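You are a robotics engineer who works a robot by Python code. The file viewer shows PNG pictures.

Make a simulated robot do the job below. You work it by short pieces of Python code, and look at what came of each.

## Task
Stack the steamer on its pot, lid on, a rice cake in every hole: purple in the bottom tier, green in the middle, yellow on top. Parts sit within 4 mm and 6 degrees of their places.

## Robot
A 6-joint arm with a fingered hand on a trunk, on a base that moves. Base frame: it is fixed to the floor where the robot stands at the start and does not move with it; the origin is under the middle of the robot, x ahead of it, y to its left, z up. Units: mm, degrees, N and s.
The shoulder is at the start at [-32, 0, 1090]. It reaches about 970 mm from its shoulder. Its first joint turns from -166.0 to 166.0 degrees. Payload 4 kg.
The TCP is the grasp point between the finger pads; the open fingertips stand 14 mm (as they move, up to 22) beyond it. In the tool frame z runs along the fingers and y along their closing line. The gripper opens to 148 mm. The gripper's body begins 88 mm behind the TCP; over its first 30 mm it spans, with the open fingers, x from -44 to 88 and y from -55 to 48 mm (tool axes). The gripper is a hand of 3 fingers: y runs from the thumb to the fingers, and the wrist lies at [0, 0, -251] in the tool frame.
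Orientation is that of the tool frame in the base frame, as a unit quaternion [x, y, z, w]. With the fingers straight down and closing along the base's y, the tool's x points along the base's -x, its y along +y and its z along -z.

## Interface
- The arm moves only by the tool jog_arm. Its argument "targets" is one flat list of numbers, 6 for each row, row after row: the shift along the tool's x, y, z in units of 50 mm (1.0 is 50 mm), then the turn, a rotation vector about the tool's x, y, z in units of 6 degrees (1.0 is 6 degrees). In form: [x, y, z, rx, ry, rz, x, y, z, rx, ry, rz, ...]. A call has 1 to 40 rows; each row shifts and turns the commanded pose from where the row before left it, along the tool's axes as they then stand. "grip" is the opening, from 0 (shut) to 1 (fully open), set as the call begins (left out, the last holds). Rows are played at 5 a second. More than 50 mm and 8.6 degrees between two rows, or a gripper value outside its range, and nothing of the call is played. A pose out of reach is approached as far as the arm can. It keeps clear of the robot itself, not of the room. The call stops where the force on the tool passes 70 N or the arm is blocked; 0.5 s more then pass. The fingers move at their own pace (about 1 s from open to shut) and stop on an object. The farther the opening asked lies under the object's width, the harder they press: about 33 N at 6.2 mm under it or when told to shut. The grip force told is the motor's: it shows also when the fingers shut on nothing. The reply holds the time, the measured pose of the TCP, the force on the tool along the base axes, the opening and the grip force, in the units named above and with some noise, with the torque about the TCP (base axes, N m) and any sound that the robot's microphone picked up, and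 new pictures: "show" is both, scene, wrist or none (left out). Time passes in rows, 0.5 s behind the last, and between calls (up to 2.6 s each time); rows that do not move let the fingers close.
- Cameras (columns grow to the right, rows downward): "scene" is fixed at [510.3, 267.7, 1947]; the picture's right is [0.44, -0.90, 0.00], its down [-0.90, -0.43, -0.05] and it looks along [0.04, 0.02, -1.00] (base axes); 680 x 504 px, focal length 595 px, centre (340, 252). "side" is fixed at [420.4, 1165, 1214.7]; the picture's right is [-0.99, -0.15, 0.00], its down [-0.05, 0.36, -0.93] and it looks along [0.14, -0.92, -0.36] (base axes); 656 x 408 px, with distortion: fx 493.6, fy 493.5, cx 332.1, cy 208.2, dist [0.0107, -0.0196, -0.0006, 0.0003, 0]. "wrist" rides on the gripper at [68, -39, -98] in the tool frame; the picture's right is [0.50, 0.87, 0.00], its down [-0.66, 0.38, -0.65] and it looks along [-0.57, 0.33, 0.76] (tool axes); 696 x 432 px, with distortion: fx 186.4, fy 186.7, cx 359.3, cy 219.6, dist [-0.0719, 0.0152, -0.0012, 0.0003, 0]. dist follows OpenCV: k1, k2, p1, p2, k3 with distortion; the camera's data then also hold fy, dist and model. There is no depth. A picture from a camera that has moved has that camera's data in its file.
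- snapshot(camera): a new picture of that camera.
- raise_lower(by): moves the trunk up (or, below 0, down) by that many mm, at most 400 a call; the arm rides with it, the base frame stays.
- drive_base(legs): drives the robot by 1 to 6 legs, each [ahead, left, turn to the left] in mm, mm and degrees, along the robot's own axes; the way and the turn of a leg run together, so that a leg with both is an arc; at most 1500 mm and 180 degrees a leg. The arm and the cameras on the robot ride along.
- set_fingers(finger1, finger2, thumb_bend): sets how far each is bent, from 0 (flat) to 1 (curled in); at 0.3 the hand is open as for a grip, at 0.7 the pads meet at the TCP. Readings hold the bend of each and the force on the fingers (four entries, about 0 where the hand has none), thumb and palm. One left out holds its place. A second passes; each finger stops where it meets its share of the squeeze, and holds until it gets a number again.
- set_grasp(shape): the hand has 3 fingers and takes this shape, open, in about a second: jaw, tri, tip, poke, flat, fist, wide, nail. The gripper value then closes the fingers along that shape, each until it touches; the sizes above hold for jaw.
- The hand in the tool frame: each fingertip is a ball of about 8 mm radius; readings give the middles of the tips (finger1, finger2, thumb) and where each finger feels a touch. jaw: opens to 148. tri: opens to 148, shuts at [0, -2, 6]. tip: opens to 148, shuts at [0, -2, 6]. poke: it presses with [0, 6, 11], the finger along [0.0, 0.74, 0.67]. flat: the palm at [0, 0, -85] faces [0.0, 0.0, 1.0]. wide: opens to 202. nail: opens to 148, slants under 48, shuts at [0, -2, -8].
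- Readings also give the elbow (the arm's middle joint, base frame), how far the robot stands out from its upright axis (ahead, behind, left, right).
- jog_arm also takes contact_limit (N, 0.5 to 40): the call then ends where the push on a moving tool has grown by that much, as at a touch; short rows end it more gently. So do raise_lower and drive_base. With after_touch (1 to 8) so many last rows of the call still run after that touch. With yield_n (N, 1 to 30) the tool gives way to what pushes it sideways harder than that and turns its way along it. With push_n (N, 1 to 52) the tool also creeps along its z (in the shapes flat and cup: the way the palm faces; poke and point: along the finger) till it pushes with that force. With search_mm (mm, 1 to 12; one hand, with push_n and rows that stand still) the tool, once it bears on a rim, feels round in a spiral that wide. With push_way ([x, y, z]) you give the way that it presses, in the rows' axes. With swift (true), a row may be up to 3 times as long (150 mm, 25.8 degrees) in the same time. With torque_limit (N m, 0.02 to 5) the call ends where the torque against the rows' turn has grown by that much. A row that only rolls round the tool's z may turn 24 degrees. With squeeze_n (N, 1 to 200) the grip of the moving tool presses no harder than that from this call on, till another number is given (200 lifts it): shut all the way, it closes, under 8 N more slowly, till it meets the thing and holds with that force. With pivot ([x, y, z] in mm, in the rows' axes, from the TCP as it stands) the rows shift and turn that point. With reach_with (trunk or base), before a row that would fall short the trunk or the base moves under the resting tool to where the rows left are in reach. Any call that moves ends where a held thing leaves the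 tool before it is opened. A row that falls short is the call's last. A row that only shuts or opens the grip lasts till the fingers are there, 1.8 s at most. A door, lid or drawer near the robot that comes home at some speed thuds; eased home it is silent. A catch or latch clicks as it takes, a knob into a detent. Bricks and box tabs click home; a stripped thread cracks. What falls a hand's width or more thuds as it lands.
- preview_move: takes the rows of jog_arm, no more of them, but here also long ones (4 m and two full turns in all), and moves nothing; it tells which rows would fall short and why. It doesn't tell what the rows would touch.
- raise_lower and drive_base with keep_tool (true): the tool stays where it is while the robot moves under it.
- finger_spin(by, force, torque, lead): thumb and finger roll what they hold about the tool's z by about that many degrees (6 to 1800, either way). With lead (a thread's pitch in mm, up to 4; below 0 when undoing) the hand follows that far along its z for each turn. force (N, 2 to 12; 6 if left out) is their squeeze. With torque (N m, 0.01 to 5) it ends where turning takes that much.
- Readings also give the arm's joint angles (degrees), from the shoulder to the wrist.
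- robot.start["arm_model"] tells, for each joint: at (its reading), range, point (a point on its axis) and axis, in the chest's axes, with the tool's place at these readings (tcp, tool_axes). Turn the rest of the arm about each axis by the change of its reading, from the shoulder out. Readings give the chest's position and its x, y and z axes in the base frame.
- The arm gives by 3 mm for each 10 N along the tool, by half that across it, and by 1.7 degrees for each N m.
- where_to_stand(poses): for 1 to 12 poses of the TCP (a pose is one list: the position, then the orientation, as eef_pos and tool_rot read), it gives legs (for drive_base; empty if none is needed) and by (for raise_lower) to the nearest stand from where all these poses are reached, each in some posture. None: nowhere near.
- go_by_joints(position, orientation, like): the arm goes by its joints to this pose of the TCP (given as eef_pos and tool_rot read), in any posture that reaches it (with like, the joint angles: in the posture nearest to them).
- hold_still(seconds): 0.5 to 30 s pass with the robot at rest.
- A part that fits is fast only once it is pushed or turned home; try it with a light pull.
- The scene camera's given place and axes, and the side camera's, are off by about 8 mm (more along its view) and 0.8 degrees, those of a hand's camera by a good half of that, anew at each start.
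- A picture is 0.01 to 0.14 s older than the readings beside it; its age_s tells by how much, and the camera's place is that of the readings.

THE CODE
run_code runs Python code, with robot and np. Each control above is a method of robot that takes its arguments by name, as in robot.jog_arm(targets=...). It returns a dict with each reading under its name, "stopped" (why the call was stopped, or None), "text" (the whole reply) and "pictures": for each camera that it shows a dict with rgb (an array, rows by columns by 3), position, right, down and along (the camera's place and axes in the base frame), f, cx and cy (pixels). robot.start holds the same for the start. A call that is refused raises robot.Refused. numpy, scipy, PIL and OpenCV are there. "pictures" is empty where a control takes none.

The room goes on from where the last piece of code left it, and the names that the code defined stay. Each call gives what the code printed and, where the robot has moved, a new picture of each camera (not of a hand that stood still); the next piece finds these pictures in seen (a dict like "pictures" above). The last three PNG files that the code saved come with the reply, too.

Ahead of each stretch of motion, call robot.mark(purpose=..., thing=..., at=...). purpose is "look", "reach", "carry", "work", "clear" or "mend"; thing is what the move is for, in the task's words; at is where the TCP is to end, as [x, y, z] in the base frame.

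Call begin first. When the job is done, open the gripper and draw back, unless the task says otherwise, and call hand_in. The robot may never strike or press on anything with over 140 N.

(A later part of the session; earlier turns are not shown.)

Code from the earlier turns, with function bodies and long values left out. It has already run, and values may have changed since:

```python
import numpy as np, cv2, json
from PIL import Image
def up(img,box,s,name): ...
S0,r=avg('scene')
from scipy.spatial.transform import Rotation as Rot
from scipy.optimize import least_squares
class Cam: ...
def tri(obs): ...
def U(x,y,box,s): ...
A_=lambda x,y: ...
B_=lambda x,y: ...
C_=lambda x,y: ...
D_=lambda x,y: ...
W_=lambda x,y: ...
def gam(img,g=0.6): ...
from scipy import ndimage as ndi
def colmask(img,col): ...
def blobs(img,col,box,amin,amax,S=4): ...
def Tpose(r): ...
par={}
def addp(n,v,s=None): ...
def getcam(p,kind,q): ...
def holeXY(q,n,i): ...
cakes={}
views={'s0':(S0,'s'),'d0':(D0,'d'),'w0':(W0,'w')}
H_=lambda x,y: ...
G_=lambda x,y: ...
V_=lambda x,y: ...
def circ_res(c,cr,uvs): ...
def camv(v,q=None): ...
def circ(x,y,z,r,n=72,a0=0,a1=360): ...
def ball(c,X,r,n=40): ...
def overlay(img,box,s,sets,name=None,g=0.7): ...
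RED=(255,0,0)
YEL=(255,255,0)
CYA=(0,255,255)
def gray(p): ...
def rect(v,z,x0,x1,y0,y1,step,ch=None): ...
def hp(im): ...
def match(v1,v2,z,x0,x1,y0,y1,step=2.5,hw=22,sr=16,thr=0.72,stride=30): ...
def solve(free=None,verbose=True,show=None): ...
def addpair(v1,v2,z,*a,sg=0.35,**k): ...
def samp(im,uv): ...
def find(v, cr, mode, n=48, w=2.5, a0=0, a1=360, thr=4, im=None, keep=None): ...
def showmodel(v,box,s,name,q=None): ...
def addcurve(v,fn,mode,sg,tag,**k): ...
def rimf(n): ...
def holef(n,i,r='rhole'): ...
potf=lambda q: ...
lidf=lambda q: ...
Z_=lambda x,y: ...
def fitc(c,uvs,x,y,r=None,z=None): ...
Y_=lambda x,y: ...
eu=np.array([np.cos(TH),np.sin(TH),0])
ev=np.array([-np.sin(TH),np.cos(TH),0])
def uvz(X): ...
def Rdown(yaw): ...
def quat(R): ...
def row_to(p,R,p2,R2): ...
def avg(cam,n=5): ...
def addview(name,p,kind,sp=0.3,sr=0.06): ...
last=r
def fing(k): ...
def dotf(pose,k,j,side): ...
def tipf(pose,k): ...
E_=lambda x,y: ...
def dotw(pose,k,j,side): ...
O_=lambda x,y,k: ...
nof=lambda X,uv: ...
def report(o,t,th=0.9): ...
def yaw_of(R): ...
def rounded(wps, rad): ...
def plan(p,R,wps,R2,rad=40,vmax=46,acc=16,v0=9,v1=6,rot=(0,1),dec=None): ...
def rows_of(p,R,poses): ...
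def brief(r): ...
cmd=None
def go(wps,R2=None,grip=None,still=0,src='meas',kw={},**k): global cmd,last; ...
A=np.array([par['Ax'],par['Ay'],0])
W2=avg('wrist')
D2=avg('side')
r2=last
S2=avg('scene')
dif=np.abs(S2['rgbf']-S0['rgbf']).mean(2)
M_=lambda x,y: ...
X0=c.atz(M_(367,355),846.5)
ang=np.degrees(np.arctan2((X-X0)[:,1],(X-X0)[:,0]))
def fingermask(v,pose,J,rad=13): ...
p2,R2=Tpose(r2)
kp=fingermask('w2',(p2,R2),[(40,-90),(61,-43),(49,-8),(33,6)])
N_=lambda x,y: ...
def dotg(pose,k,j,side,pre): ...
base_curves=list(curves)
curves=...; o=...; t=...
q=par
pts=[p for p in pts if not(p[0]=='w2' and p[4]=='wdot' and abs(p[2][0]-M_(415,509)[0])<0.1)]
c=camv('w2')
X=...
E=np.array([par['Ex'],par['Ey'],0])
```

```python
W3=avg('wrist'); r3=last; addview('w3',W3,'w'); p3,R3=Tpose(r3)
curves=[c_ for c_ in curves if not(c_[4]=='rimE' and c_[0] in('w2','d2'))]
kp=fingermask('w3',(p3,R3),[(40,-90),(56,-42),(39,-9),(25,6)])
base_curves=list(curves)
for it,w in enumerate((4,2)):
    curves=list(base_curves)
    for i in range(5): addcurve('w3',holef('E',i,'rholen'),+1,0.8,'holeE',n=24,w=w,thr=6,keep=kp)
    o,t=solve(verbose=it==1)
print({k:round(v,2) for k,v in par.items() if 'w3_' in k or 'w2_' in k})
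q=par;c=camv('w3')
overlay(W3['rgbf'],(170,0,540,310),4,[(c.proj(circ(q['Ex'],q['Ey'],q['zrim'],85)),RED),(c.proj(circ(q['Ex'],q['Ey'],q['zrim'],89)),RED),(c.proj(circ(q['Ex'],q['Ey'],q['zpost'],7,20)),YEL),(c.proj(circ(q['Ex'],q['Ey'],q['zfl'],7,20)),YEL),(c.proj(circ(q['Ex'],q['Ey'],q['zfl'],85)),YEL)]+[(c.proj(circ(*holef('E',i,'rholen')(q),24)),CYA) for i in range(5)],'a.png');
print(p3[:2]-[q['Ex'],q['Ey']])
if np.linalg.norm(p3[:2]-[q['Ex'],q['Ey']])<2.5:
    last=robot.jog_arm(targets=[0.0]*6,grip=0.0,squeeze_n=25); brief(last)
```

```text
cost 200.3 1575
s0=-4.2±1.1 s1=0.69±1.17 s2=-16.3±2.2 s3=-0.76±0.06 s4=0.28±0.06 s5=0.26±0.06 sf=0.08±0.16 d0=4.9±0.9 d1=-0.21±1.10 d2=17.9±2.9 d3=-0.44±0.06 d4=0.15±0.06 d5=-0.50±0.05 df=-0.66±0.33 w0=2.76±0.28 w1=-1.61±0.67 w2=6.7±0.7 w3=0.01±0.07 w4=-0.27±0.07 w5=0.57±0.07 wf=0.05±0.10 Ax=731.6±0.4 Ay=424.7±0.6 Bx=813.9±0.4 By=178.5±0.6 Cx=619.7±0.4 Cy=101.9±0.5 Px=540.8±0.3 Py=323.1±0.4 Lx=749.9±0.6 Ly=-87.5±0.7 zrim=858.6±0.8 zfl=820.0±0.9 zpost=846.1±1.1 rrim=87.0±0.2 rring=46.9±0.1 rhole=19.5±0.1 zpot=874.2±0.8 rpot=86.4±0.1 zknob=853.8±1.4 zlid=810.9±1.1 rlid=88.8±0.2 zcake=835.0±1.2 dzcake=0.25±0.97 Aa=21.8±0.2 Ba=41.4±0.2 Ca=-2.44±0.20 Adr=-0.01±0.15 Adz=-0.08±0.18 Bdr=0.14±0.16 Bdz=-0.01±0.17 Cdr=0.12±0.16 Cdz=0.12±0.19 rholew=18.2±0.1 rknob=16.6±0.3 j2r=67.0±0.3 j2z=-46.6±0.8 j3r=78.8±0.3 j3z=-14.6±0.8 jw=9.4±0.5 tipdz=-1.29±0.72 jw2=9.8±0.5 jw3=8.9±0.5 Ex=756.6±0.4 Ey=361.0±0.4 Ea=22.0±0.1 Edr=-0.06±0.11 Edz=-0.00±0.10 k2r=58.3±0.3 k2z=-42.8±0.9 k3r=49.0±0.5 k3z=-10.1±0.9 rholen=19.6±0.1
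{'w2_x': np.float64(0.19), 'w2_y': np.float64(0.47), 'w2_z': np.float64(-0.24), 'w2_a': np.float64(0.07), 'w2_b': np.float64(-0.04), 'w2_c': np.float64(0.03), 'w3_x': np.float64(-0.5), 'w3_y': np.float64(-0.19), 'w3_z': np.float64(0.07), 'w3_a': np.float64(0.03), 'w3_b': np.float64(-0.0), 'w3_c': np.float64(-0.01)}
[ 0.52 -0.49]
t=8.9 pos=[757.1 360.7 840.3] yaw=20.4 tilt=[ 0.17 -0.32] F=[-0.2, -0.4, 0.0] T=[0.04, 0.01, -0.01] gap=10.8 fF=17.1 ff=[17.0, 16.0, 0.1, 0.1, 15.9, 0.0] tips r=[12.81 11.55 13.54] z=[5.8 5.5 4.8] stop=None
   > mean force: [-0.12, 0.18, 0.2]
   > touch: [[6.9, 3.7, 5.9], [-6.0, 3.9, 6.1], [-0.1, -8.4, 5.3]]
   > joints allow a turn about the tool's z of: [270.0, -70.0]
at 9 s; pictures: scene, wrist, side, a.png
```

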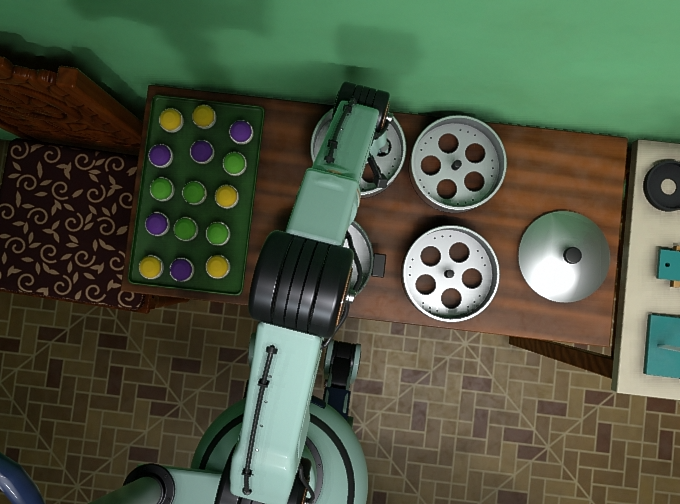

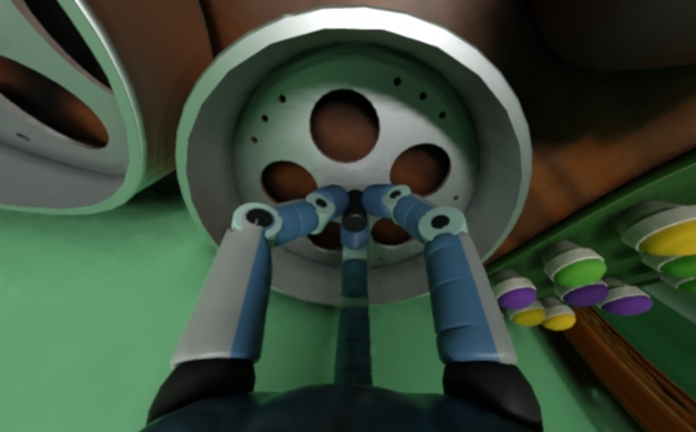

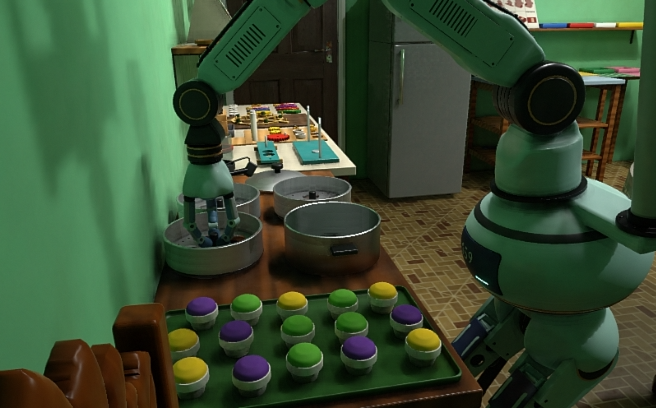

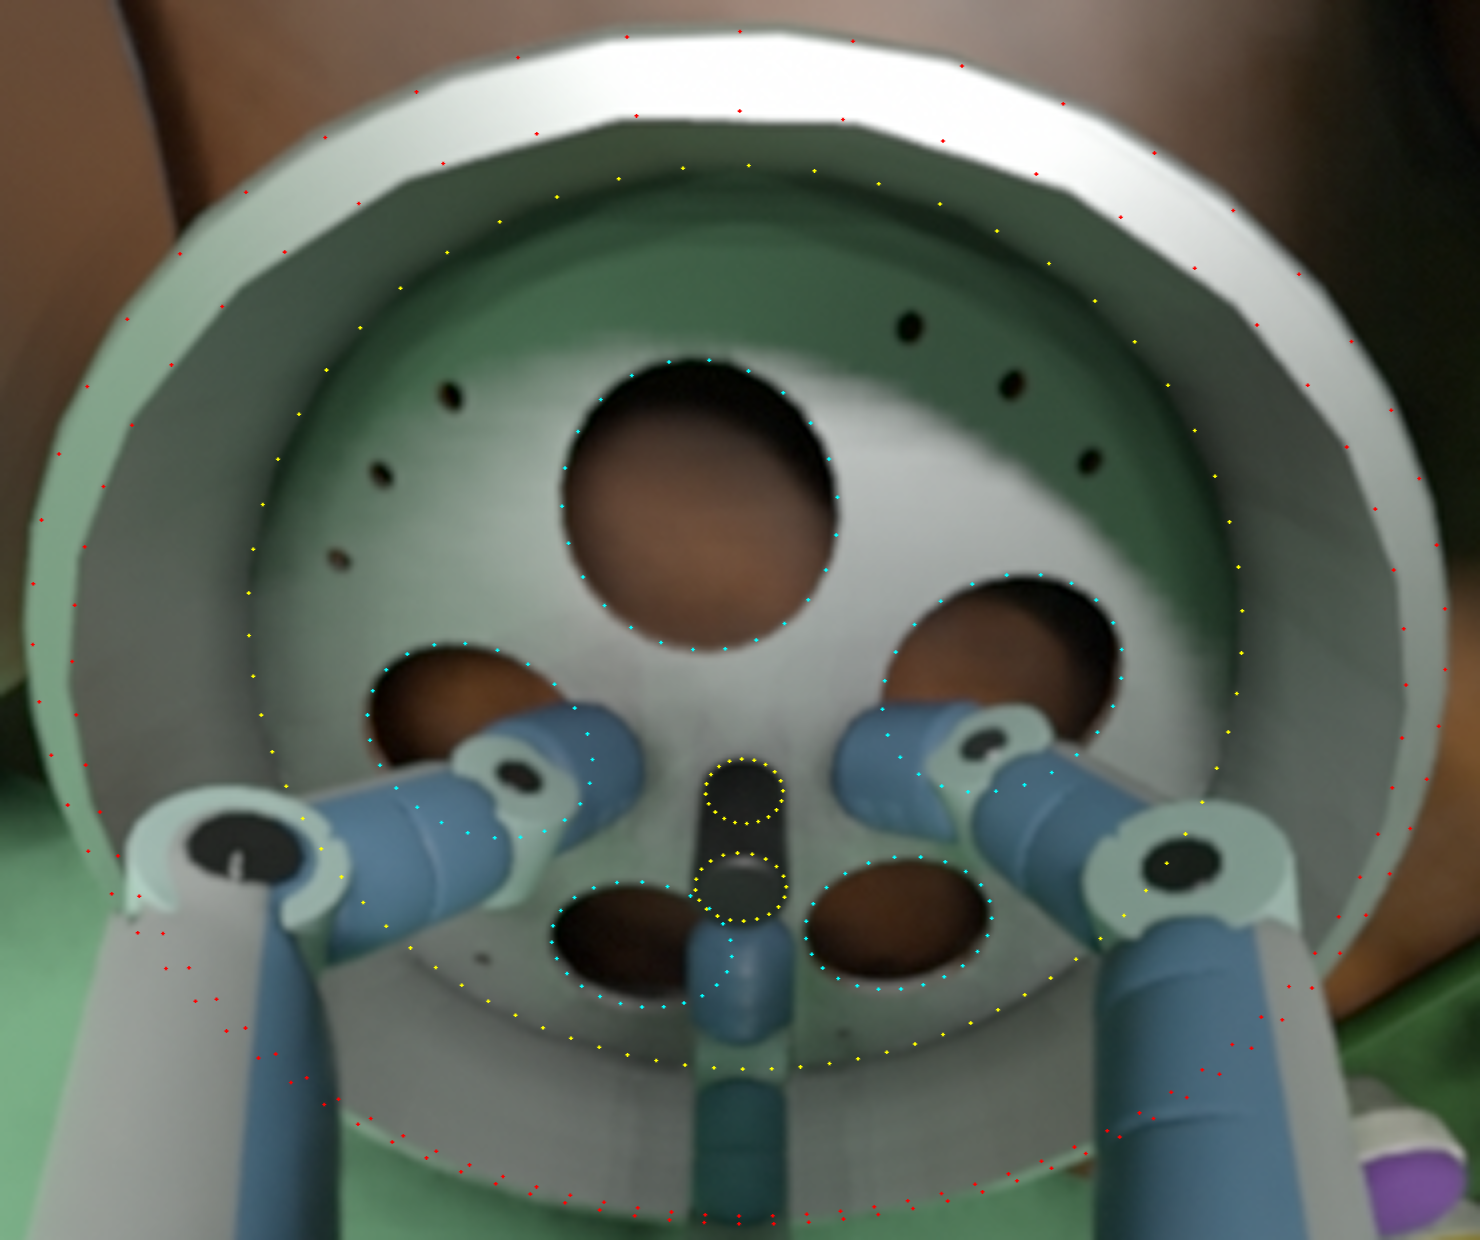

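```python
from scipy.optimize import minimize
def finger_pts(k,r,n=7):
    # centre line of finger k with its tip at radius r; returns points (tool frame) and radii
    d=r-33.0
    if k<2: J=[(r,6),(48.8+0.80*d,-10.0-0.13*d),(58.2+0.33*d,-42.8-0.10*d),(40,-91)]
    else:   J=[(r,6),(41.6+0.85*d,-13.3-0.05*d),(58.5+0.33*d,-42.6-0.10*d),(40,-91)]
    e,_=fing(k); P=[];Rr=[]
    for (a,b),(ra,rb) in zip(zip(J[:-1],J[1:]),[(8,8.7),(8.7,9.8),(9.8,10)]):
        for t in np.linspace(0,1,n): P.append(e*(a[0]+(b[0]-a[0])*t)+np.array([0,0,a[1]+(b[1]-a[1])*t])); Rr.append(ra+(rb-ra)*t)
    return np.array(P),np.array(Rr)
def hand_pts(rs):
    L=[finger_pts(k,r) for r in rs for k in range(3)]; return np.vstack([a for a,b in L]),np.concatenate([b for a,b in L])
def poly_d(r,z,poly):
    # signed distance in the (r,z) half plane to a convex outline (counter-clockwise)
    P=np.stack([r,z],-1); d=np.full(len(P),1e9); ins=np.ones(len(P),bool)
    for a,b in zip(poly,np.roll(poly,-1,0)):
        ab=b-a; t=np.clip(((P-a)@ab)/(ab@ab),0,1); d=np.minimum(d,np.linalg.norm(P-a-t[:,None]*ab,axis=1)); ins&=(ab[0]*(P[:,1]-a[1])-ab[1]*(P[:,0]-a[0]))>=0
    return np.where(ins,-d,d)
CUP=np.array([(-22.5,0),(22.5,0),(22.5,11),(20.5,16),(17,20),(10,23),(-10,23),(-22.5,11)],float)
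WALL=np.array([(84.5,-10),(89,-10),(89,38.6),(84.5,38.6)],float); POST=np.array([(-7,0),(7,0),(7,26.3),(-7,26.3)],float)
HG=8.5; RING=46.9
HP,HR=hand_pts([29.5,32.5])
def cup_pts():
    out=[circ(0,0,6+HG-z,r,24) for z,r in [(-16.5,15),(-12,15.7),(-8,16.3),(-4,16.9),(-0.1,17.5),(0,22.5)]]; return np.vstack(out)
CP=cup_pts()
def Rplace(phi,tx,ty):
    # thumb azimuth phi; (tx,ty): lean of the wrist, degrees
    return Rot.from_rotvec(np.radians([-ty,tx,0])).as_matrix()@Rdown(phi+90)
def clear_place(x,phi,nb,parts=False):
    px,py,pz,tx,ty=x; R=Rplace(phi,tx,ty); c=np.array([RING+px,py,pz]); p=c-R@np.array([0,0,6+HG])  # c: centre of the collar's underside
    W=p+HP@R.T; rr=np.hypot(W[:,0],W[:,1])
    cl=[(poly_d(rr,W[:,2],WALL)-HR).min(),(poly_d(rr,W[:,2],POST)-HR).min(),(W[:,2]-HR).min()]
    for s in nb:
        n=RING*np.array([np.cos(np.radians(72*s)),np.sin(np.radians(72*s))]); cl.append((poly_d(np.linalg.norm(W[:,:2]-n,axis=1),W[:,2],CUP)-HR).min())
    C=p+CP@R.T; cr=np.hypot(C[:,0]-RING,C[:,1]); cl.append(poly_d(cr,C[:,2],np.array([(19.5,-3),(60,-3),(60,0),(19.5,0)],float)).min())
    return np.array(cl)
def best_place(phi,nb,m=2.0,tmax=0):
    bst=None
    for t0 in ([(0,0)] if tmax==0 else [(0,0),(-tmax*0.7,0)]):
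        f=lambda x:x[2]+0.5*np.hypot(x[0],x[1]+1e-3)*0.3+0.02*(x[3]**2+x[4]**2)**0.5
        s=minimize(f,[0,0,30,*t0],method='SLSQP',bounds=[(-3,3),(-3,3),(0,50),(-tmax,tmax),(-tmax,tmax)],constraints=[dict(type='ineq',fun=lambda x:clear_place(x,phi,nb)-m),dict(type='ineq',fun=lambda x:tmax**2+1e-3-x[3]**2-x[4]**2)],options=dict(maxiter=60))
        if clear_place(s.x,phi,nb).min()>m-0.1 and(bst is None or s.x[2]<bst[2]): bst=s.x
    return bst
for tmax in (0,8,15):
    print('tmax',tmax)
    for phi in range(0,181,10):
        print(phi,*[best_place(phi,nb,2.0,tmax) for nb in([],[1,-1])])
```

```text
tmax 0
0 [-3.   -0.   35.96  0.    0.  ] [-3.   -0.   35.96  0.    0.  ]
10 [-3.   -1.89 35.37  0.    0.  ] [-3.   -1.89 35.37  0.    0.  ]
20 [-3.   -3.   32.83  0.    0.  ] [-3.   -3.   32.83  0.    0.  ]
30 [-3.   -3.   29.35  0.    0.  ] [-3.   -3.   29.35  0.    0.  ]
40 [-3.   -3.   24.63  0.    0.  ] [-3.   -3.   24.63  0.    0.  ]
50 [-1.04 -0.61 24.13  0.    0.  ] [-1.04 -0.61 24.13  0.    0.  ]
60 [-0.97  3.   25.16  0.    0.  ] [-0.97  3.   25.16  0.    0.  ]
70 [-3.    3.   27.38  0.    0.  ] [-3.    3.   27.38  0.    0.  ]
80 [-3.    3.   30.45  0.    0.  ] [-3.    3.   30.45  0.    0.  ]
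90 [-3.    3.   32.91  0.    0.  ] [-3.    3.   32.91  0.    0.  ]
100 [-3.    3.   34.71  0.    0.  ] [-3.    3.   34.71  0.    0.  ]
110 [-3.    0.96 35.72  0.    0.  ] [-3.    0.96 35.72  0.    0.  ]
120 [-3.   -0.   35.97  0.    0.  ] [-3.   -0.   35.97  0.    0.  ]
130 [-3.   -0.96 35.72  0.    0.  ] [-3.   -0.96 35.72  0.    0.  ]
140 [-3.   -3.   34.71  0.    0.  ] [-3.   -3.   34.71  0.    0.  ]
150 [-3.   -3.   32.91  0.    0.  ] [-3.   -3.   32.91  0.    0.  ]
160 [-3.   -3.   30.45  0.    0.  ] [-3.   -3.   30.45  0.    0.  ]
170 [-3.   -3.   27.38  0.    0.  ] [-3.   -3.   27.38  0.    0.  ]
180 [-1.8  -0.   26.09  0.    0.  ] [-1.8  -0.   26.09  0.    0.  ]
tmax 8
0 [-3.    0.   28.46 -8.   -0.01] [-3.    0.   28.46 -8.   -0.01]
10 [-3.   -2.25 26.83 -7.94 -0.96] [-3.   -2.25 26.83 -7.94 -0.96]
20 [-3.   -3.   23.39 -7.77 -1.89] [-3.   -3.   23.39 -7.77 -1.89]
30 [-3.   -3.   18.29 -7.6  -2.51] [-3.   -3.   18.29 -7.6  -2.51]
40 [-3.    2.83 18.3  -8.    0.25] [-3.    2.83 18.3  -8.    0.25]
50 [-1.36  3.   22.93 -0.86 -3.52] [-1.36  3.   22.93 -0.86 -3.52]
60 [-0.   -0.   24.19  0.47  4.8 ] [-0.   -0.   24.19  0.47  4.8 ]
70 [-0.13  0.07 24.48 -2.61  7.56] [-0.13  0.07 24.48 -2.61  7.56]
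80 [-3.   -0.29 23.69 -5.95  5.35] [-3.   -0.29 23.69 -5.95  5.35]
90 [-3.    3.   25.44 -7.36  3.15] [-3.    3.   25.44 -7.36  3.15]
100 [-3.    3.   27.46 -7.74  2.03] [-3.    3.   27.46 -7.74  2.03]
110 [-3.    1.5  29.18 -7.92  1.11] [-3.    1.5  29.18 -7.92  1.11]
120 [-3.   -0.   29.62 -8.    0.01] [-3.   -0.   29.62 -8.    0.01]
130 [-3.   -1.5  29.18 -7.92 -1.11] [-3.   -1.5  29.18 -7.92 -1.11]
140 [-3.   -3.   27.46 -7.74 -2.03] [-3.   -3.   27.46 -7.74 -2.03]
150 [-3.   -3.   25.44 -7.36 -3.15] [-3.   -3.   25.44 -7.36 -3.15]
160 [-3.    0.18 23.55 -6.45 -4.74] [-3.    0.18 23.55 -6.45 -4.74]
170 [-0.6   3.   24.62 -4.58 -6.56] [-0.6   3.   24.62 -4.58 -6.56]
180 [ 0.   -0.   26.19 -2.33  0.  ] [ 0.   -0.   26.19 -2.33  0.  ]
tmax 15
0 [ -3.     0.    15.12 -15.     0.  ] [ -3.   -0.   24.2 -10.9   0. ]
10 [ -3.    -2.35  13.56 -14.93  -1.5 ] [ -3.    -3.    23.03 -10.77   0.37]
20 [ -2.89  -0.58   9.75 -14.59  -3.49] [ -1.29  -3.    19.84 -13.09  -2.67]
30 [ -1.98  -0.82   7.6  -13.43  -5.56] [ -0.92  -2.42  12.34 -12.65  -6.41]
40 [ -2.27   2.52  12.01 -14.53   3.74] [ -3.     2.98  15.72 -10.66   1.65]
50 [-3.    3.   22.79  2.01 -3.22] [-3.    3.   22.79  2.01 -3.22]
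60 [-0.46 -0.42 24.1   1.31  5.4 ] [-0.46 -0.42 24.1   1.31  5.4 ]
70 [-0.95 -3.   22.66 -0.67 13.7 ] [-0.95 -3.   22.66 -0.67 13.7 ]
80 [-2.24 -3.   20.46 -6.6  13.47] [-2.24 -3.   20.46 -6.6  13.47]
90 [ -3.     2.36  17.24 -14.12   5.05] [ -3.     2.36  17.24 -14.12   5.05]
100 [ -3.     3.    19.84 -14.56   3.62] [ -2.36   3.    21.13 -14.85   2.15]
110 [ -3.     1.64  21.77 -14.87   1.98] [ -2.97   3.    23.81 -13.12  -0.04]
120 [ -3.     0.    22.26 -15.    -0.01] [ -3.    -0.    24.85 -12.87   0.  ]
130 [ -3.    -1.64  21.77 -14.87  -1.98] [ -2.97  -3.    23.81 -13.12   0.04]
140 [ -3.    -3.    19.84 -14.56  -3.62] [ -2.42  -3.    21.07 -14.88  -1.93]
150 [ -3.    -2.17  17.3  -14.01  -5.37] [ -3.    -2.17  17.3  -14.01  -5.37]
160 [ -2.15   3.    19.61  -7.89 -12.76] [ -2.15   3.    19.61  -7.89 -12.76]
170 [  2.39   3.    24.13 -10.26  -6.27] [  2.39   3.    24.13 -10.26  -6.26]
180 [ 2.6  -0.14 25.79 -7.08  0.1 ] [ 2.6  -0.14 25.79 -7.08  0.1 ]
at 9 s; pictures: none, as the robot has not moved
```

```python
pg,Rg=Tpose(last)
P=np.array([par['Px'],par['Py'],0])
robot.mark(purpose='carry',thing='bottom tier of the steamer',at=[P[0],P[1],904])
go([pg+[0,0,108],P+[0,0,948],P+[0,0,924]],Rdown(12.3),rad=[40,22],acc=10,dec=7,v0=7,v1=4,vmax=36,rot=(70,-20),still=2)
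W4=avg('wrist'); D4=avg('side'); S4=avg('scene'); r4=last
addview('w4',W4,'w'); views['d4']=(D4,'d'); views['s4']=(S4,'s')
def fit_tier(v,pose,x0,J,holes=True,extra_v=[],ws=(6,3,2)):
    # free tier pose from the holes seen by a wrist view: x,y,zfloor,angle,tiltx,tilty
    c=camv(v); kp=fingermask(v,pose,J); x=np.array(x0,float)
    def hp_(x,i,a):
        R=Rot.from_rotvec(np.radians([x[4],x[5],0])).as_matrix(); b=np.radians(x[3]+72*i)
        L=np.stack([46.9*np.cos(b)+par['rholen']*np.cos(a),46.9*np.sin(b)+par['rholen']*np.sin(a),0*a],-1); return x[:3]+L@R.T
    g=gray(views[v][0])
    for w in ws:
        obs=[]
        for i in range(5):
            a=np.linspace(0,2*np.pi,28,endpoint=False); uv=c.proj(hp_(x,i,a)); t=c.proj(hp_(x,i,a+1e-3))-uv; t/=np.linalg.norm(t,axis=1)[:,None]
            nr=np.stack([t[:,1],-t[:,0]],1); nr*=np.sign(((uv-uv.mean(0))*nr).sum(1))[:,None]
            s=np.arange(-w-2,w+2.01,0.1); pr=samp(g,uv[:,None,:]+nr[:,None,:]*s[None,:,None]); f=np.abs(ndi.gaussian_filter1d(pr,5,axis=1,order=1)*10)
            ok=np.abs(s)<=w; f=f[:,ok]; ss=s[ok]; k=f.argmax(1); good=(f.max(1)>4)&(k>0)&(k<len(ss)-1)&kp(None,uv)&(uv[:,1]>4)
            obs.append((i,a[good],(uv+nr*ss[k][:,None])[good],nr[good]))
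        f=lambda x:np.concatenate([((c.proj(hp_(x,i,a))-u)*n).sum(1) for i,a,u,n in obs])
        s_=least_squares(f,x,loss='soft_l1',f_scale=0.3); x=s_.x
    print('tier',x,'n',len(s_.fun),'rms',np.sqrt(np.mean(s_.fun**2)).round(2))
    return x,[(c.proj(hp_(x,i,np.linspace(0,6.28,24))),CYA) for i in range(5)]
p4,R4=Tpose(r4); JP=[(40,-90),(50,-41),(28,-9),(13,6)]
x3,_=fit_tier('w3',(p3,R3),[par['Ex'],par['Ey'],820,22,0,0],[(40,-90),(56,-42),(39,-9),(25,6)])
x4,sets=fit_tier('w4',(p4,R4),[p4[0],p4[1],p4[2]-20.3,14,0,0],JP)
c=camv('w4'); sets+=[(c.proj(circ(par['Px'],par['Py'],par['zpot'],88)),RED)]
overlay(W4['rgbf'],(170,0,540,310),3,sets,'a.png')
c=camv('d4'); overlay(D4['rgbf'],(260,140,410,285),7,[(c.proj(circ(par['Px'],par['Py'],par['zpot'],par['rpot'])),RED),(c.proj(circ(x4[0],x4[1],x4[2]+38.6,87)),CYA),(c.proj(circ(x4[0],x4[1],x4[2]-20,82,36,20,200)),YEL),(c.proj(circ(x4[0],x4[1],x4[2]-9.5,89,36,20,200)),YEL)],'b.png',0.55);
```

```text
13 rows; err [-0.8  -0.91  0.  ]
t=12.0 pos=[540.  322.2 924. ] yaw=11.9 tilt=[-0.34 -0.04] F=[0.0, -0.3, -2.4] T=[-0.01, -0.02, 0.03] gap=11.3 fF=24.8 ff=[23.6, 22.3, 0.0, 0.1, 22.0, 0.0] tips r=[12.81 11.55 13.54] z=[5.8 5.5 4.8] stop=None
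   > mean force: [0.37, 0.06, -2.55]
   > touch: [[6.7, 4.2, 6.1], [-6.0, 3.8, 5.8], [1.2, -8.6, 4.7]]
   > joints allow a turn about the tool's z of: [260.0, -80.0]
tier [756.47 360.86 819.97  22.02  -1.23   0.99] n 89 rms 0.53
tier [539.09 324.31 905.39  12.14  -2.28   0.61] n 72 rms 0.55
at 12 s; pictures: scene, wrist, side, a.png, b.png
```

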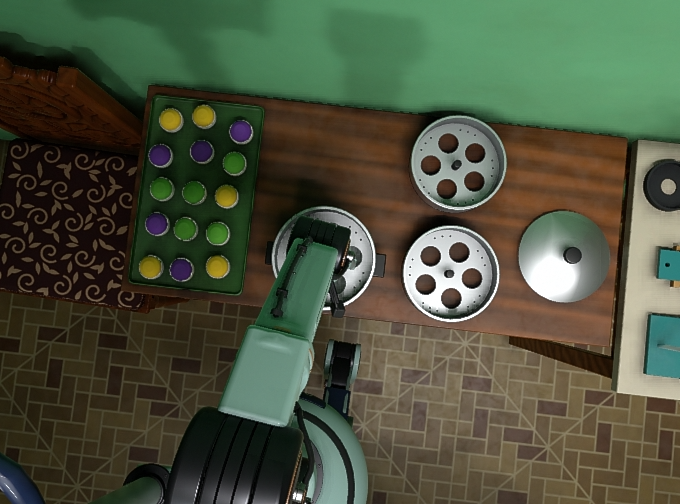

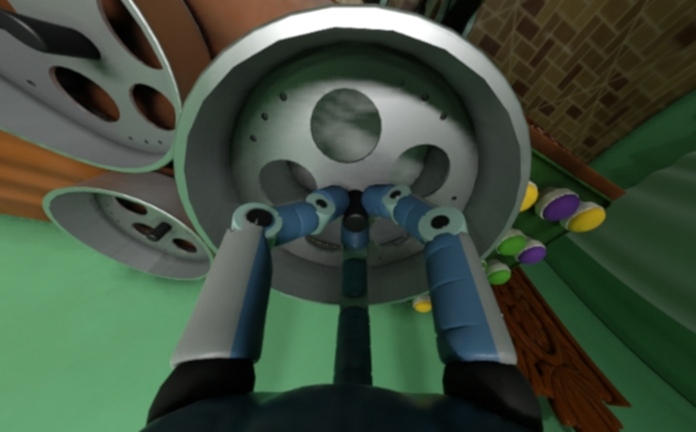

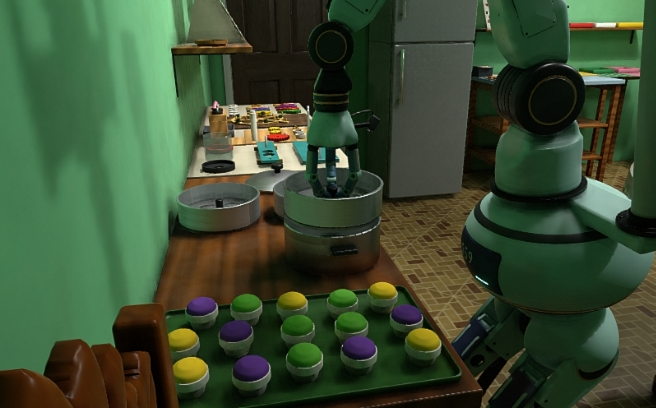

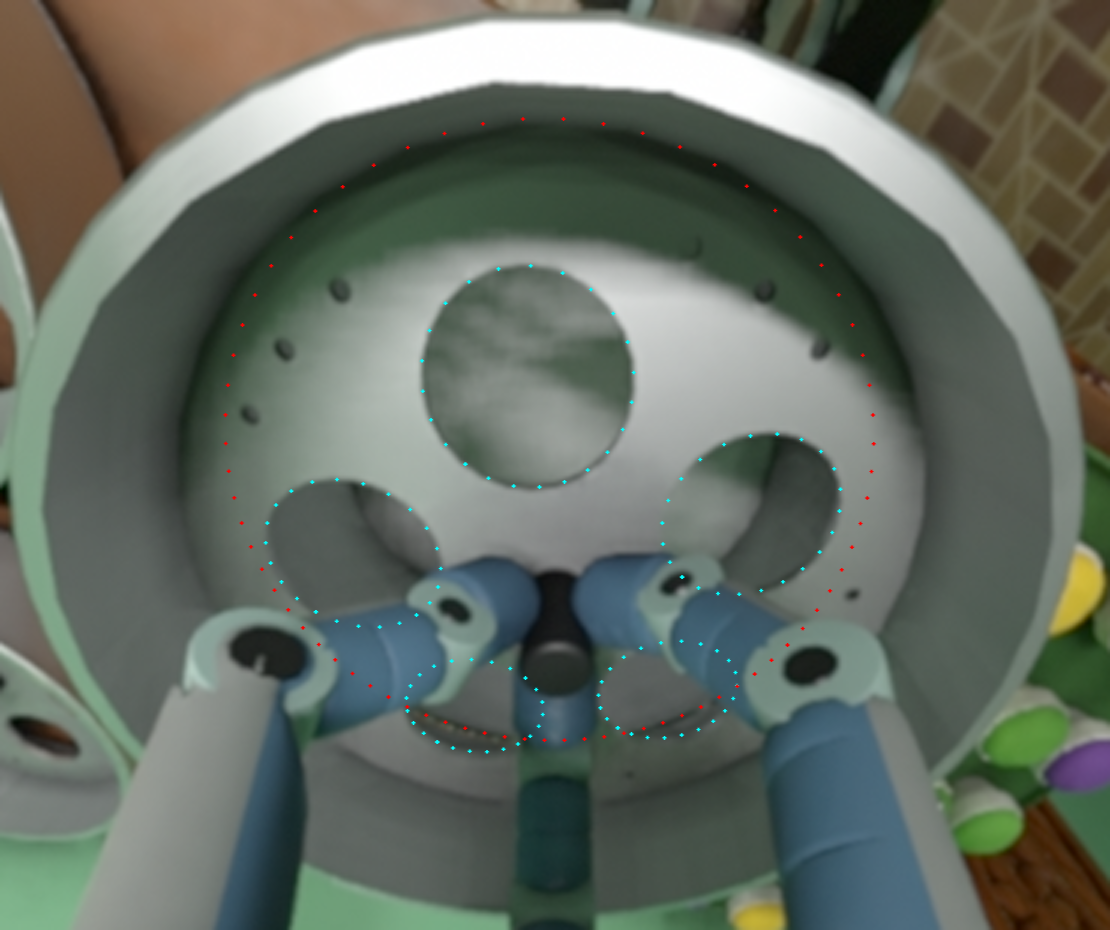

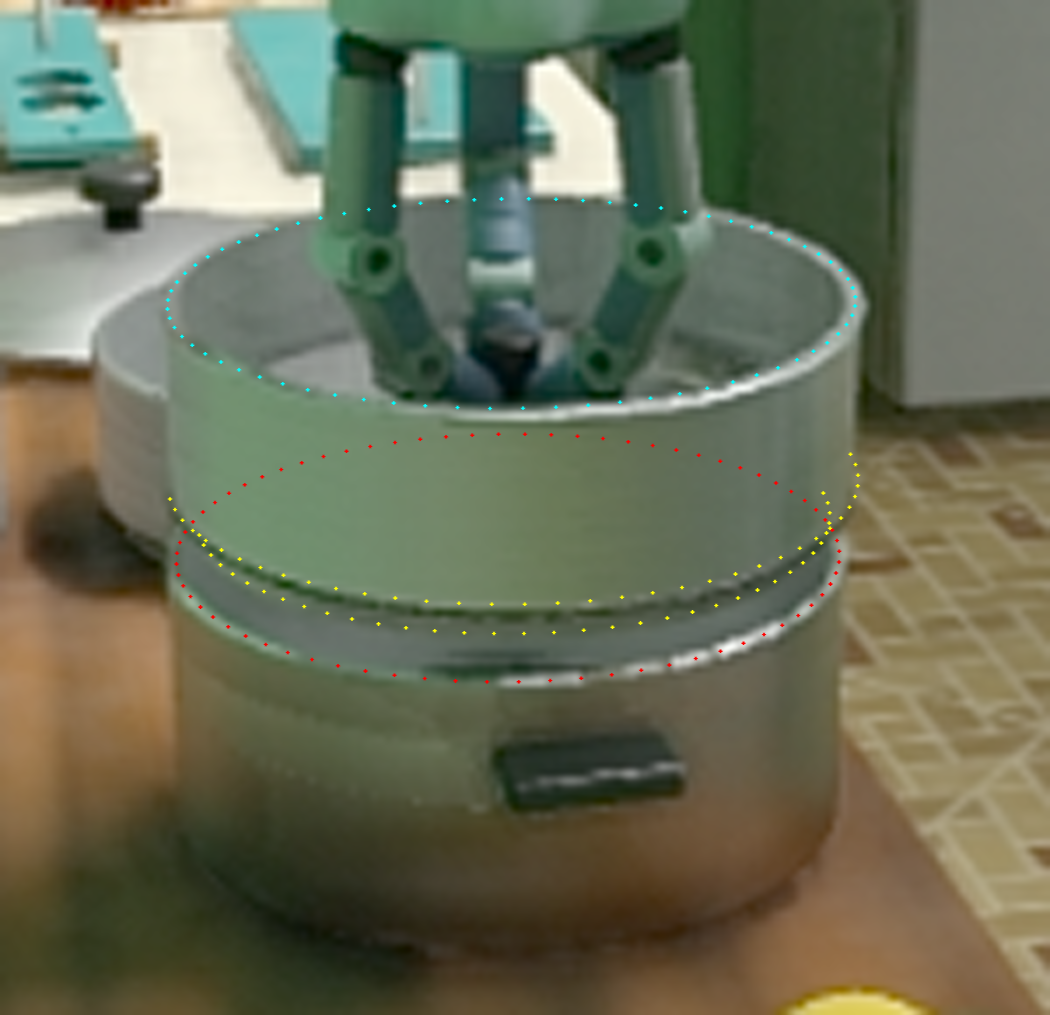

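```python
go([[540.8,323.5,900.5]],Rdown(12.3),vmax=5,v0=5,v1=3,acc=4,kw=dict(contact_limit=4.0))
```

```text
6 rows; err [-0.2 -0.1  5.3]
t=13.8 pos=[540.6 323.4 905.8] yaw=12.2 tilt=[-0.02  0.23] F=[0.5, 0.0, -1.7] T=[0.02, 0.03, 0.01] gap=11.4 fF=25.1 ff=[25.3, 23.0, 0.1, 0.0, 22.7, 0.0] tips r=[12.81 11.55 13.54] z=[5.8 5.5 4.8] stop=stopped in row 6: the force on the tool changed by as much as was asked; the commanded pose now lies on the row's line, as far along as the tool got
   > touch: [[7.1, 3.5, 6.4], [-6.1, 4.0, 6.0], [1.2, -7.9, 4.8]]
   > joints allow a turn about the tool's z of: [260.0, -80.0]
   > stopped in row 6: the force on the tool changed by as much as was asked; the commanded pose now lies on the row's line, as far along as the tool got
at 14 s; pictures: scene, wrist, side
```

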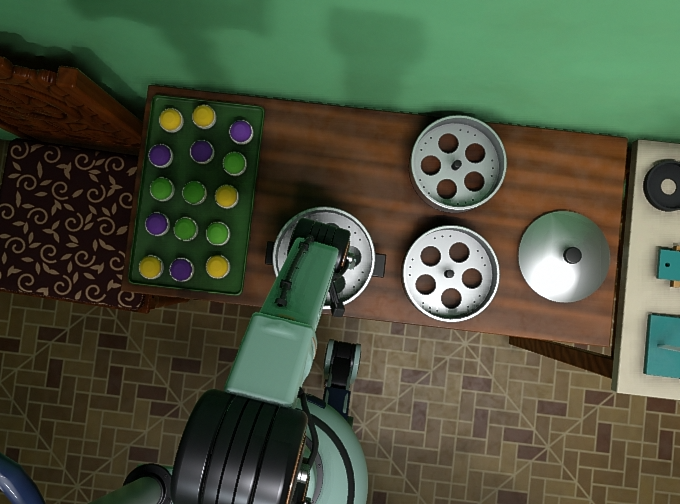

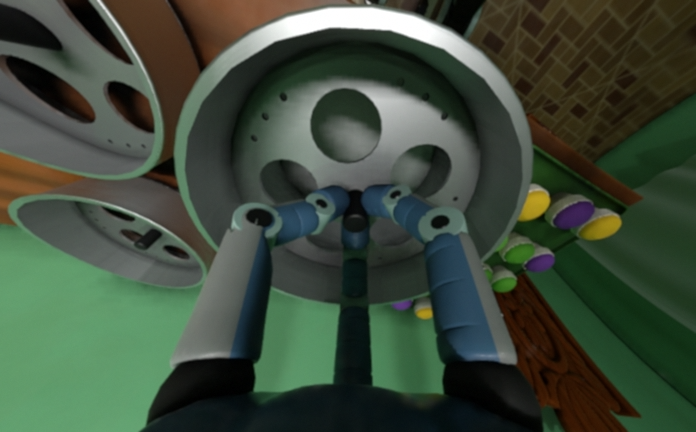

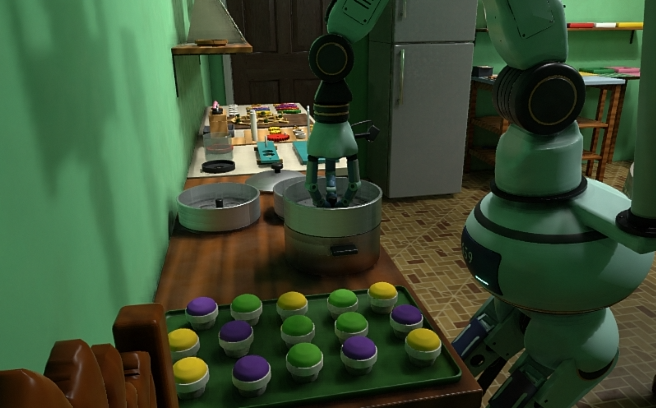

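```python
W5=avg('wrist'); D5=avg('side'); S5=avg('scene'); r5=last
views['d5']=(D5,'d'); views['s5']=(S5,'s'); c=camv('d5')
overlay(D5['rgbf'],(260,150,410,285),7,[(c.proj(circ(par['Px'],par['Py'],par['zpot'],89,36,20,200)),RED),(c.proj(circ(540.6,323,924,87)),CYA)],'b.png',0.55)
s_=camv('s0')
for u in [A_(158,62),A_(45,890),B_(990,192),B_(920,1025)]: print('table',uvz(s_.atz(u,800)))
print('chair',uvz(tri([(s_,U(268,190,(0,30),4)),(camv('d0'),U(695,570,(0,200),5))])[0]))
CK={n:np.array([par[n+'x'],par[n+'y']]) for n in cakes}
print({n:np.round(uvz(np.r_[v,0])[:2]).tolist() for n,v in CK.items()})
ZCOL=820.5
HPp,HRp=hand_pts([29.5,34.5])
body=[];br=[]
for z in (-100,-120,-150,-200,-250):
    body.append([0,0,z]); br.append(56 if z>-130 else 48)
body+= [[72,-42,-108],[80,-46,-120]]; br+=[22,18]
body=np.array(body,float); br=np.array(br,float)
def clear_pick(n,az,left,tilt=(0,0),parts=False,stack=1020):
    R=Rplace(az,*tilt); c=np.r_[CK[n],ZCOL+HG]; p=c-R@np.array([0,0,6.]); W=p+HPp@R.T; B=p+body@R.T
    cl=[min([(poly_d(np.linalg.norm(W[:,:2]-CK[m],axis=1),W[:,2]-ZCOL,CUP)-HRp).min() for m in left if m!=n]+[99])]
    AL=np.vstack([W,B]); AR=np.r_[HRp,br]
    cl.append((928-AL@eu-AR).min())
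    cl.append((np.maximum(np.maximum(552-AL@ev,835-AL@eu),AL[:,2]-1000)-AR).min())
    cl.append((np.hypot(AL[:,0]-par['Px'],AL[:,1]-par['Py'])-112-AR).min())
    return np.array(cl) if parts else min(cl)
left=set(CK)
azs=np.arange(90,370,10); print('  ',azs)
for col in 'pgy':
    for n in sorted(CK):
        if n[0]==col: print(n,np.array([int(clear_pick(n,a,left)) for a in azs]))
    left={m for m in left if m[0]!=col}
```

```text
table [925.42 512.72 800.  ]
table [511.08 513.36 800.  ]
table [ 925.56 -440.82  800.  ]
table [ 514.87 -441.4   800.  ]
chair [865.26 580.71 992.37]
{'p0': [845.0, 313.0], 'p1': [798.0, 384.0], 'p2': [782.0, 462.0], 'p3': [650.0, 452.0], 'p4': [568.0, 394.0], 'g0': [782.0, 318.0], 'g1': [717.0, 451.0], 'g2': [717.0, 388.0], 'g3': [646.0, 395.0], 'g4': [644.0, 333.0], 'y0': [867.0, 389.0], 'y1': [853.0, 451.0], 'y2': [717.0, 326.0], 'y3': [582.0, 326.0], 'y4': [566.0, 452.0]}
   [ 90 100 110 120 130 140 150 160 170 180 190 200 210 220 230 240 250 260 270 280 290 300 310 320 330 340 350 360]
p0 [-26 -21 -14  -5   5  14  14   8   3   0  -3  -3  -1   3   6  12  10   8   8   7   1  -4  -7  -7  -4   0   6  12]
p1 [ 7 12 10  4  0 -3 -4 -4 -1  3  9  8  8 10  6  4  0 -3 -2  0  2  6  5  5  7 10  6  4]
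p2 [-5 -4  0  0 -1 -8  3 10  6  4  3  0 -1  0  3  0 -1  0  3 10 12  6  0 -4 -5 -4  0  5]
p3 [  8  13   6   0  -3  -5  -8 -12 -12  -9  -3   2   8  13   6   0  -3  -5  -6  -9  -9  -7  -2   2   8  13   8   3]
p4 [ -2  -6  -8  -7  -3   1   3   2  -1  -3  -2   1  -4  -9 -11 -10  -6   0   3   6   3   1   2   1  -4  -9 -11 -10]
g0 [-2  3 10 17 23 21 15  9  4  0 -1 -1  1  5 11 17 23 20 14  8  1 -3 -6 -5 -2  3 10 17]
g1 [10 17 13 12 10  3 -2 -6 -8 -6 -2  3 10 17 20 17 11  5  0 -3 -4 -3  0  5 11 17 13 12]
g2 [ 0 -3 -4 -3  0  4 -2 -6 -8 -6 -2  3 -2 -6 -8 -6 -2  3  0 -2 -4 -2 -1 -1 -2 -6 -8 -6]
g3 [11 13  6  1 -1 -1 -3 -7 -8 -6 -1  4 11 13  6  1 -1 -1  0 -3 -4 -2  0  5 11 15 10  6]
g4 [ -7  -5  -4  -2   0   0   3   9   9   3   0  -3  -3  -7  -8  -6  -1   0   3   9   8   2  -3  -7  -7 -10  -8  -6]
y0 [-47 -43 -36 -27 -16  -7  -6  -3   0   4   4   4   4   0  -4  -7  -6  -7  -6  -3   0   4   4   4   4   0  -4  -7]
y1 [-33 -29 -22 -13  -1   2  -3  -7  -9  -7  -6  -2   3   9  14  10   7   6   7   2  -1  -3  -2   0   5  10  14   9]
y2 [57 57 57 51 47 45 45 48 53 57 57 57 57 57 57 51 47 45 45 40 27 15  7  3  4  9 18 31]
y3 [ 36  37  37  37  37  37  35  30  26  25  26  30  36  37  37  37  37  37  35  29  26  25  26  17   3  -6 -13 -16]
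y4 [60 67 75 78 69 62 55 51 48 48 50 54 60 67 75 80 73 66 60 55 52 52 54 58 64 70 77 78]
at 14 s; pictures: b.png
```

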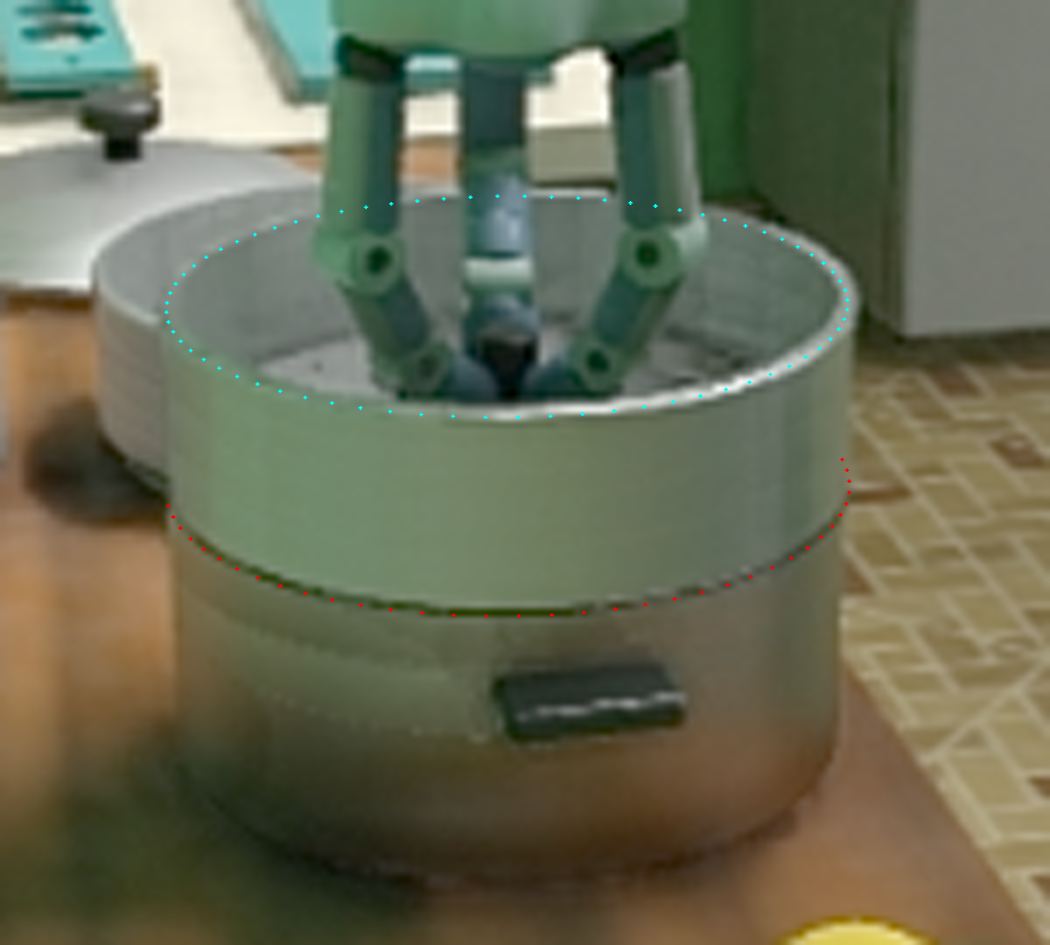

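```python
ST=dict(c=np.array([540.6,323.0]),zfl=885.5,a=14.0,filled=[])
left=set(CK)
def holepos(h): return ST['c']+RING*np.array([np.cos(np.radians(h)),np.sin(np.radians(h))])
CUPB=np.vstack([circ(0,0,6+HG+16.5,15,12),circ(0,0,6+HG,22.5,16)])
def world_clear(p,R,HPr,held,skip=None):
    hp_,hr_=HPr; pts_=np.vstack([hp_,body]+([CUPB] if held else [])); rad=np.r_[hr_,br,np.zeros(len(CUPB) if held else 0)]
    W=p+pts_@R.T; cl=[]
    for m in left:
        if m!=skip and np.linalg.norm(p[:2]-CK[m])<130 and p[2]<920: cl.append((poly_d(np.linalg.norm(W[:,:2]-CK[m],axis=1),W[:,2]-ZCOL,CUP)-rad).min())
    rr=np.linalg.norm(W[:,:2]-ST['c'],axis=1); z=W[:,2]-ST['zfl']
    cl.append((poly_d(rr,z,np.array([(84.5,-200),(89,-200),(89,38.6),(84.5,38.6)],float))-rad).min()); cl.append((poly_d(rr,z,POST)-rad).min())
    cl.append((poly_d(rr,W[:,2],np.array([(89,800),(112,800),(112,862),(89,862)],float))-rad).min())
    for h in ST['filled']:
        if h!=skip: cl.append((poly_d(np.linalg.norm(W[:,:2]-holepos(h),axis=1),z,CUP)-rad).min())
    cl.append((WALLU-W@eu-rad).min()); cl.append((np.maximum(np.maximum(556-W@ev,835-W@eu),W[:,2]-1000)-rad).min())
    return min(cl)
WALLU=928
def rotpath(az0,t0,az1,t1): return lambda f:Rplace(az0+(az1-az0)*f,*(np.array(t0)+(np.array(t1)-np.array(t0))*f))
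def az_tilt(R,near):
    zax=-R[:,2]; ax=np.cross([0,0,1],zax); n=np.linalg.norm(ax); rv=ax/max(n,1e-9)*np.degrees(np.arcsin(n))
    az=yaw_of(Rot.from_rotvec(np.radians(-rv)).as_matrix()@R)-90; az+=360*np.round((near-az)/360)
    return az,np.array([rv[1],-rv[0]])
AZ=282.0
def bez(p,pe,s0,s1,a,b,d0=np.array([0,0,1.]),d1=np.array([0,0,1.])):
    P0=p+d0*s0; P3=pe+d1*s1; t=np.linspace(0,1,80)[:,None]
    return np.vstack([p,(1-t)**3*P0+3*(1-t)**2*t*(P0+[0,0,a])+3*(1-t)*t*t*(P3+[0,0,b])+t**3*P3,pe])
def timed(path,Rf,ang,ra,rb,vmax=47,acc=16,dec=12,v0=9,v1=5):
    s=np.r_[0,np.cumsum(np.linalg.norm(np.diff(path,axis=0),axis=1))]; L=s[-1]; g=np.linspace(0,L,600)
    v=np.minimum(vmax,np.minimum(np.sqrt(v0**2*0.3+2*acc*g),np.sqrt(v1**2*0.3+2*dec*(L-g))))
    dt=np.diff(g)/(0.5*(v[1:]+v[:-1])); T=np.r_[0,np.cumsum(dt)]
    ta,tb=np.interp([ra,L-rb],g,T); u=np.clip((T-ta)/(tb-ta),0,1); fr=0.7*u+0.3*(3*u*u-2*u**3)
    dt=np.maximum(dt,np.diff(fr)*ang/8.1); T=np.r_[0,np.cumsum(dt)]; n=int(np.ceil(T[-1]))
    at=lambda x:(np.array([np.interp(x,s,path[:,k]) for k in range(3)]),Rf(np.interp(x,g,fr)))
    return [at(x) for x in np.interp(np.linspace(0,T[-1],n+1)[1:],T,g)],at,L
def arc(pe,az1,t1,rt,held,skip=None,s0=15,s1=4,ra=35,rb=10,d0=None,d1=None,want=14,**k):
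    p,R=Tpose(last); az0,t0=az_tilt(R,AZ); Rf=rotpath(az0,t0,az1,t1); HPr=hand_pts([rt]); up_=np.array([0,0,1.])
    ang=np.hypot(az1-az0,np.linalg.norm(np.array(t1)-t0))*1.02
    c0=world_clear(p,R,HPr,held,skip); c1=world_clear(pe,Rf(1),HPr,held,skip); cand=[]
    for a in (25,45,70,100,135,175,220,270):
        for b in (25,45,70,100,135,175,220,270):
            path=bez(p,pe,s0,s1,a,b,up_ if d0 is None else d0,up_ if d1 is None else d1); cand.append((np.linalg.norm(np.diff(path,axis=0),axis=1).sum(),a,b,path))
    bst=None
    for L,a,b,path in sorted(cand,key=lambda c:c[0]):
        poses,at,L=timed(path,Rf,ang,ra,rb,**k); worst=1e9
        for x in np.r_[np.arange(4,L,7.)]:
            need=min(want,c0-0.7+0.16*x,c1-0.7+0.16*(L-x)); worst=min(worst,world_clear(*at(x),HPr,held,skip)-need)
            if worst<-6: break
        if bst is None or worst>bst[0]: bst=(worst,a,b,poses,L)
        if worst>=0: break
    worst,a,b,poses,L=bst; print(f'arc a={a} b={b} L={L:.0f} rows={len(poses)} slack={worst:.1f} c0={c0:.1f} c1={c1:.1f} turn={az1-az0:.0f} top={max(q[0][2] for q in poses):.0f}')
    assert worst>-1.5
    return rows_of(p,R,poses)
def play(rows,az=None,check=True,**kw):
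    global last,AZ
    if check:
        t=robot.preview_move(targets=rows)['text']
        assert t.startswith('every row is in reach'),t
    last=robot.jog_arm(targets=rows,**kw); AZ=az_tilt(Tpose(last)[1],AZ if az is None else az)[0]; brief(last); return last
ZG=ZCOL+HG+6
def best_az(n,az,span=15):
    a=np.arange(az-span,az+span+1,2.); c=[clear_pick(n,x,left) for x in a]; c=np.minimum(c,12)-0.02*np.abs(a-az); return float(a[np.argmax(c)])
def reach_cake(n,az,hover=32,**k):
    az=best_az(n,az); print(n,'az',az,'clear',clear_pick(n,az,left,parts=True))
    rows=arc(np.r_[CK[n],ZG+hover],az,(0,0),33.5,False,**k)
    robot.mark(purpose='reach',thing={'p':'purple','g':'green','y':'yellow'}[n[0]]+' rice cake',at=[*map(float,CK[n]),ZG])
    play(rows,az); return az
robot.mark(purpose='clear',thing='bottom tier of the steamer',at=[540.6,323.4,905.8])
last=robot.jog_arm(targets=[0.0]*6,grip=53/148); brief(last)
az=reach_cake('p3',340,ra=25)
W6=avg('wrist'); S6=avg('scene'); D6=avg('side'); r6=last
addview('w6',W6,'w'); views['s6']=(S6,'s'); views['d6']=(D6,'d'); c=camv('w6')
sets=[]
for n in left:
    if ((np.r_[CK[n],830]-c.pos)@c.R.T)[2]>40: sets+=[(c.proj(circ(*CK[n],ZCOL+11,22.5,36)),RED),(c.proj(circ(*CK[n],ZCOL+23,10,16)),CYA)]
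sets+=[(c.proj(circ(*CK['p3'],ZCOL,22.5,36)),YEL),(c.proj(circ(*CK['p3'],804,15,36)),YEL)]
overlay(W6['rgbf'],(170,40,560,330),4,sets,'a.png');
```

```text
t=14.9 pos=[540.6 323.4 905.7] yaw=12.5 tilt=[0.09 0.24] F=[0.0, 1.4, -0.3] T=[0.0, 0.01, 0.01] gap=53.7 fF=0.0 ff=[0.1, 0.0, 0.0, 0.0, 0.0, 0.0] tips r=[33.57 34.78 34.01] z=[6.1 6.  5.8] stop=None
   > mean force: [-0.13, -0.14, 0.11]
   > joints allow a turn about the tool's z of: [260.0, -80.0]
p3 az 339.0 clear [ 12.89 222.19 129.19 108.34]
arc a=100 b=25 L=388 rows=12 slack=0.4 c0=18.1 c1=18.3 turn=56 top=958
t=17.8 pos=[461.1 644.9 867. ] yaw=68.7 tilt=[ 0.03 -0.25] F=[0.0, 0.2, -0.4] T=[0.03, 0.0, 0.02] gap=54.2 fF=0.0 ff=[0.0, 0.1, 0.1, 0.0, 0.0, 0.0] tips r=[33.57 33.73 34.01] z=[6.1 5.2 5.8] stop=None
   > joints allow a turn about the tool's z of: [260.0, -70.0]
at 18 s; pictures: scene, wrist, side, a.png
```

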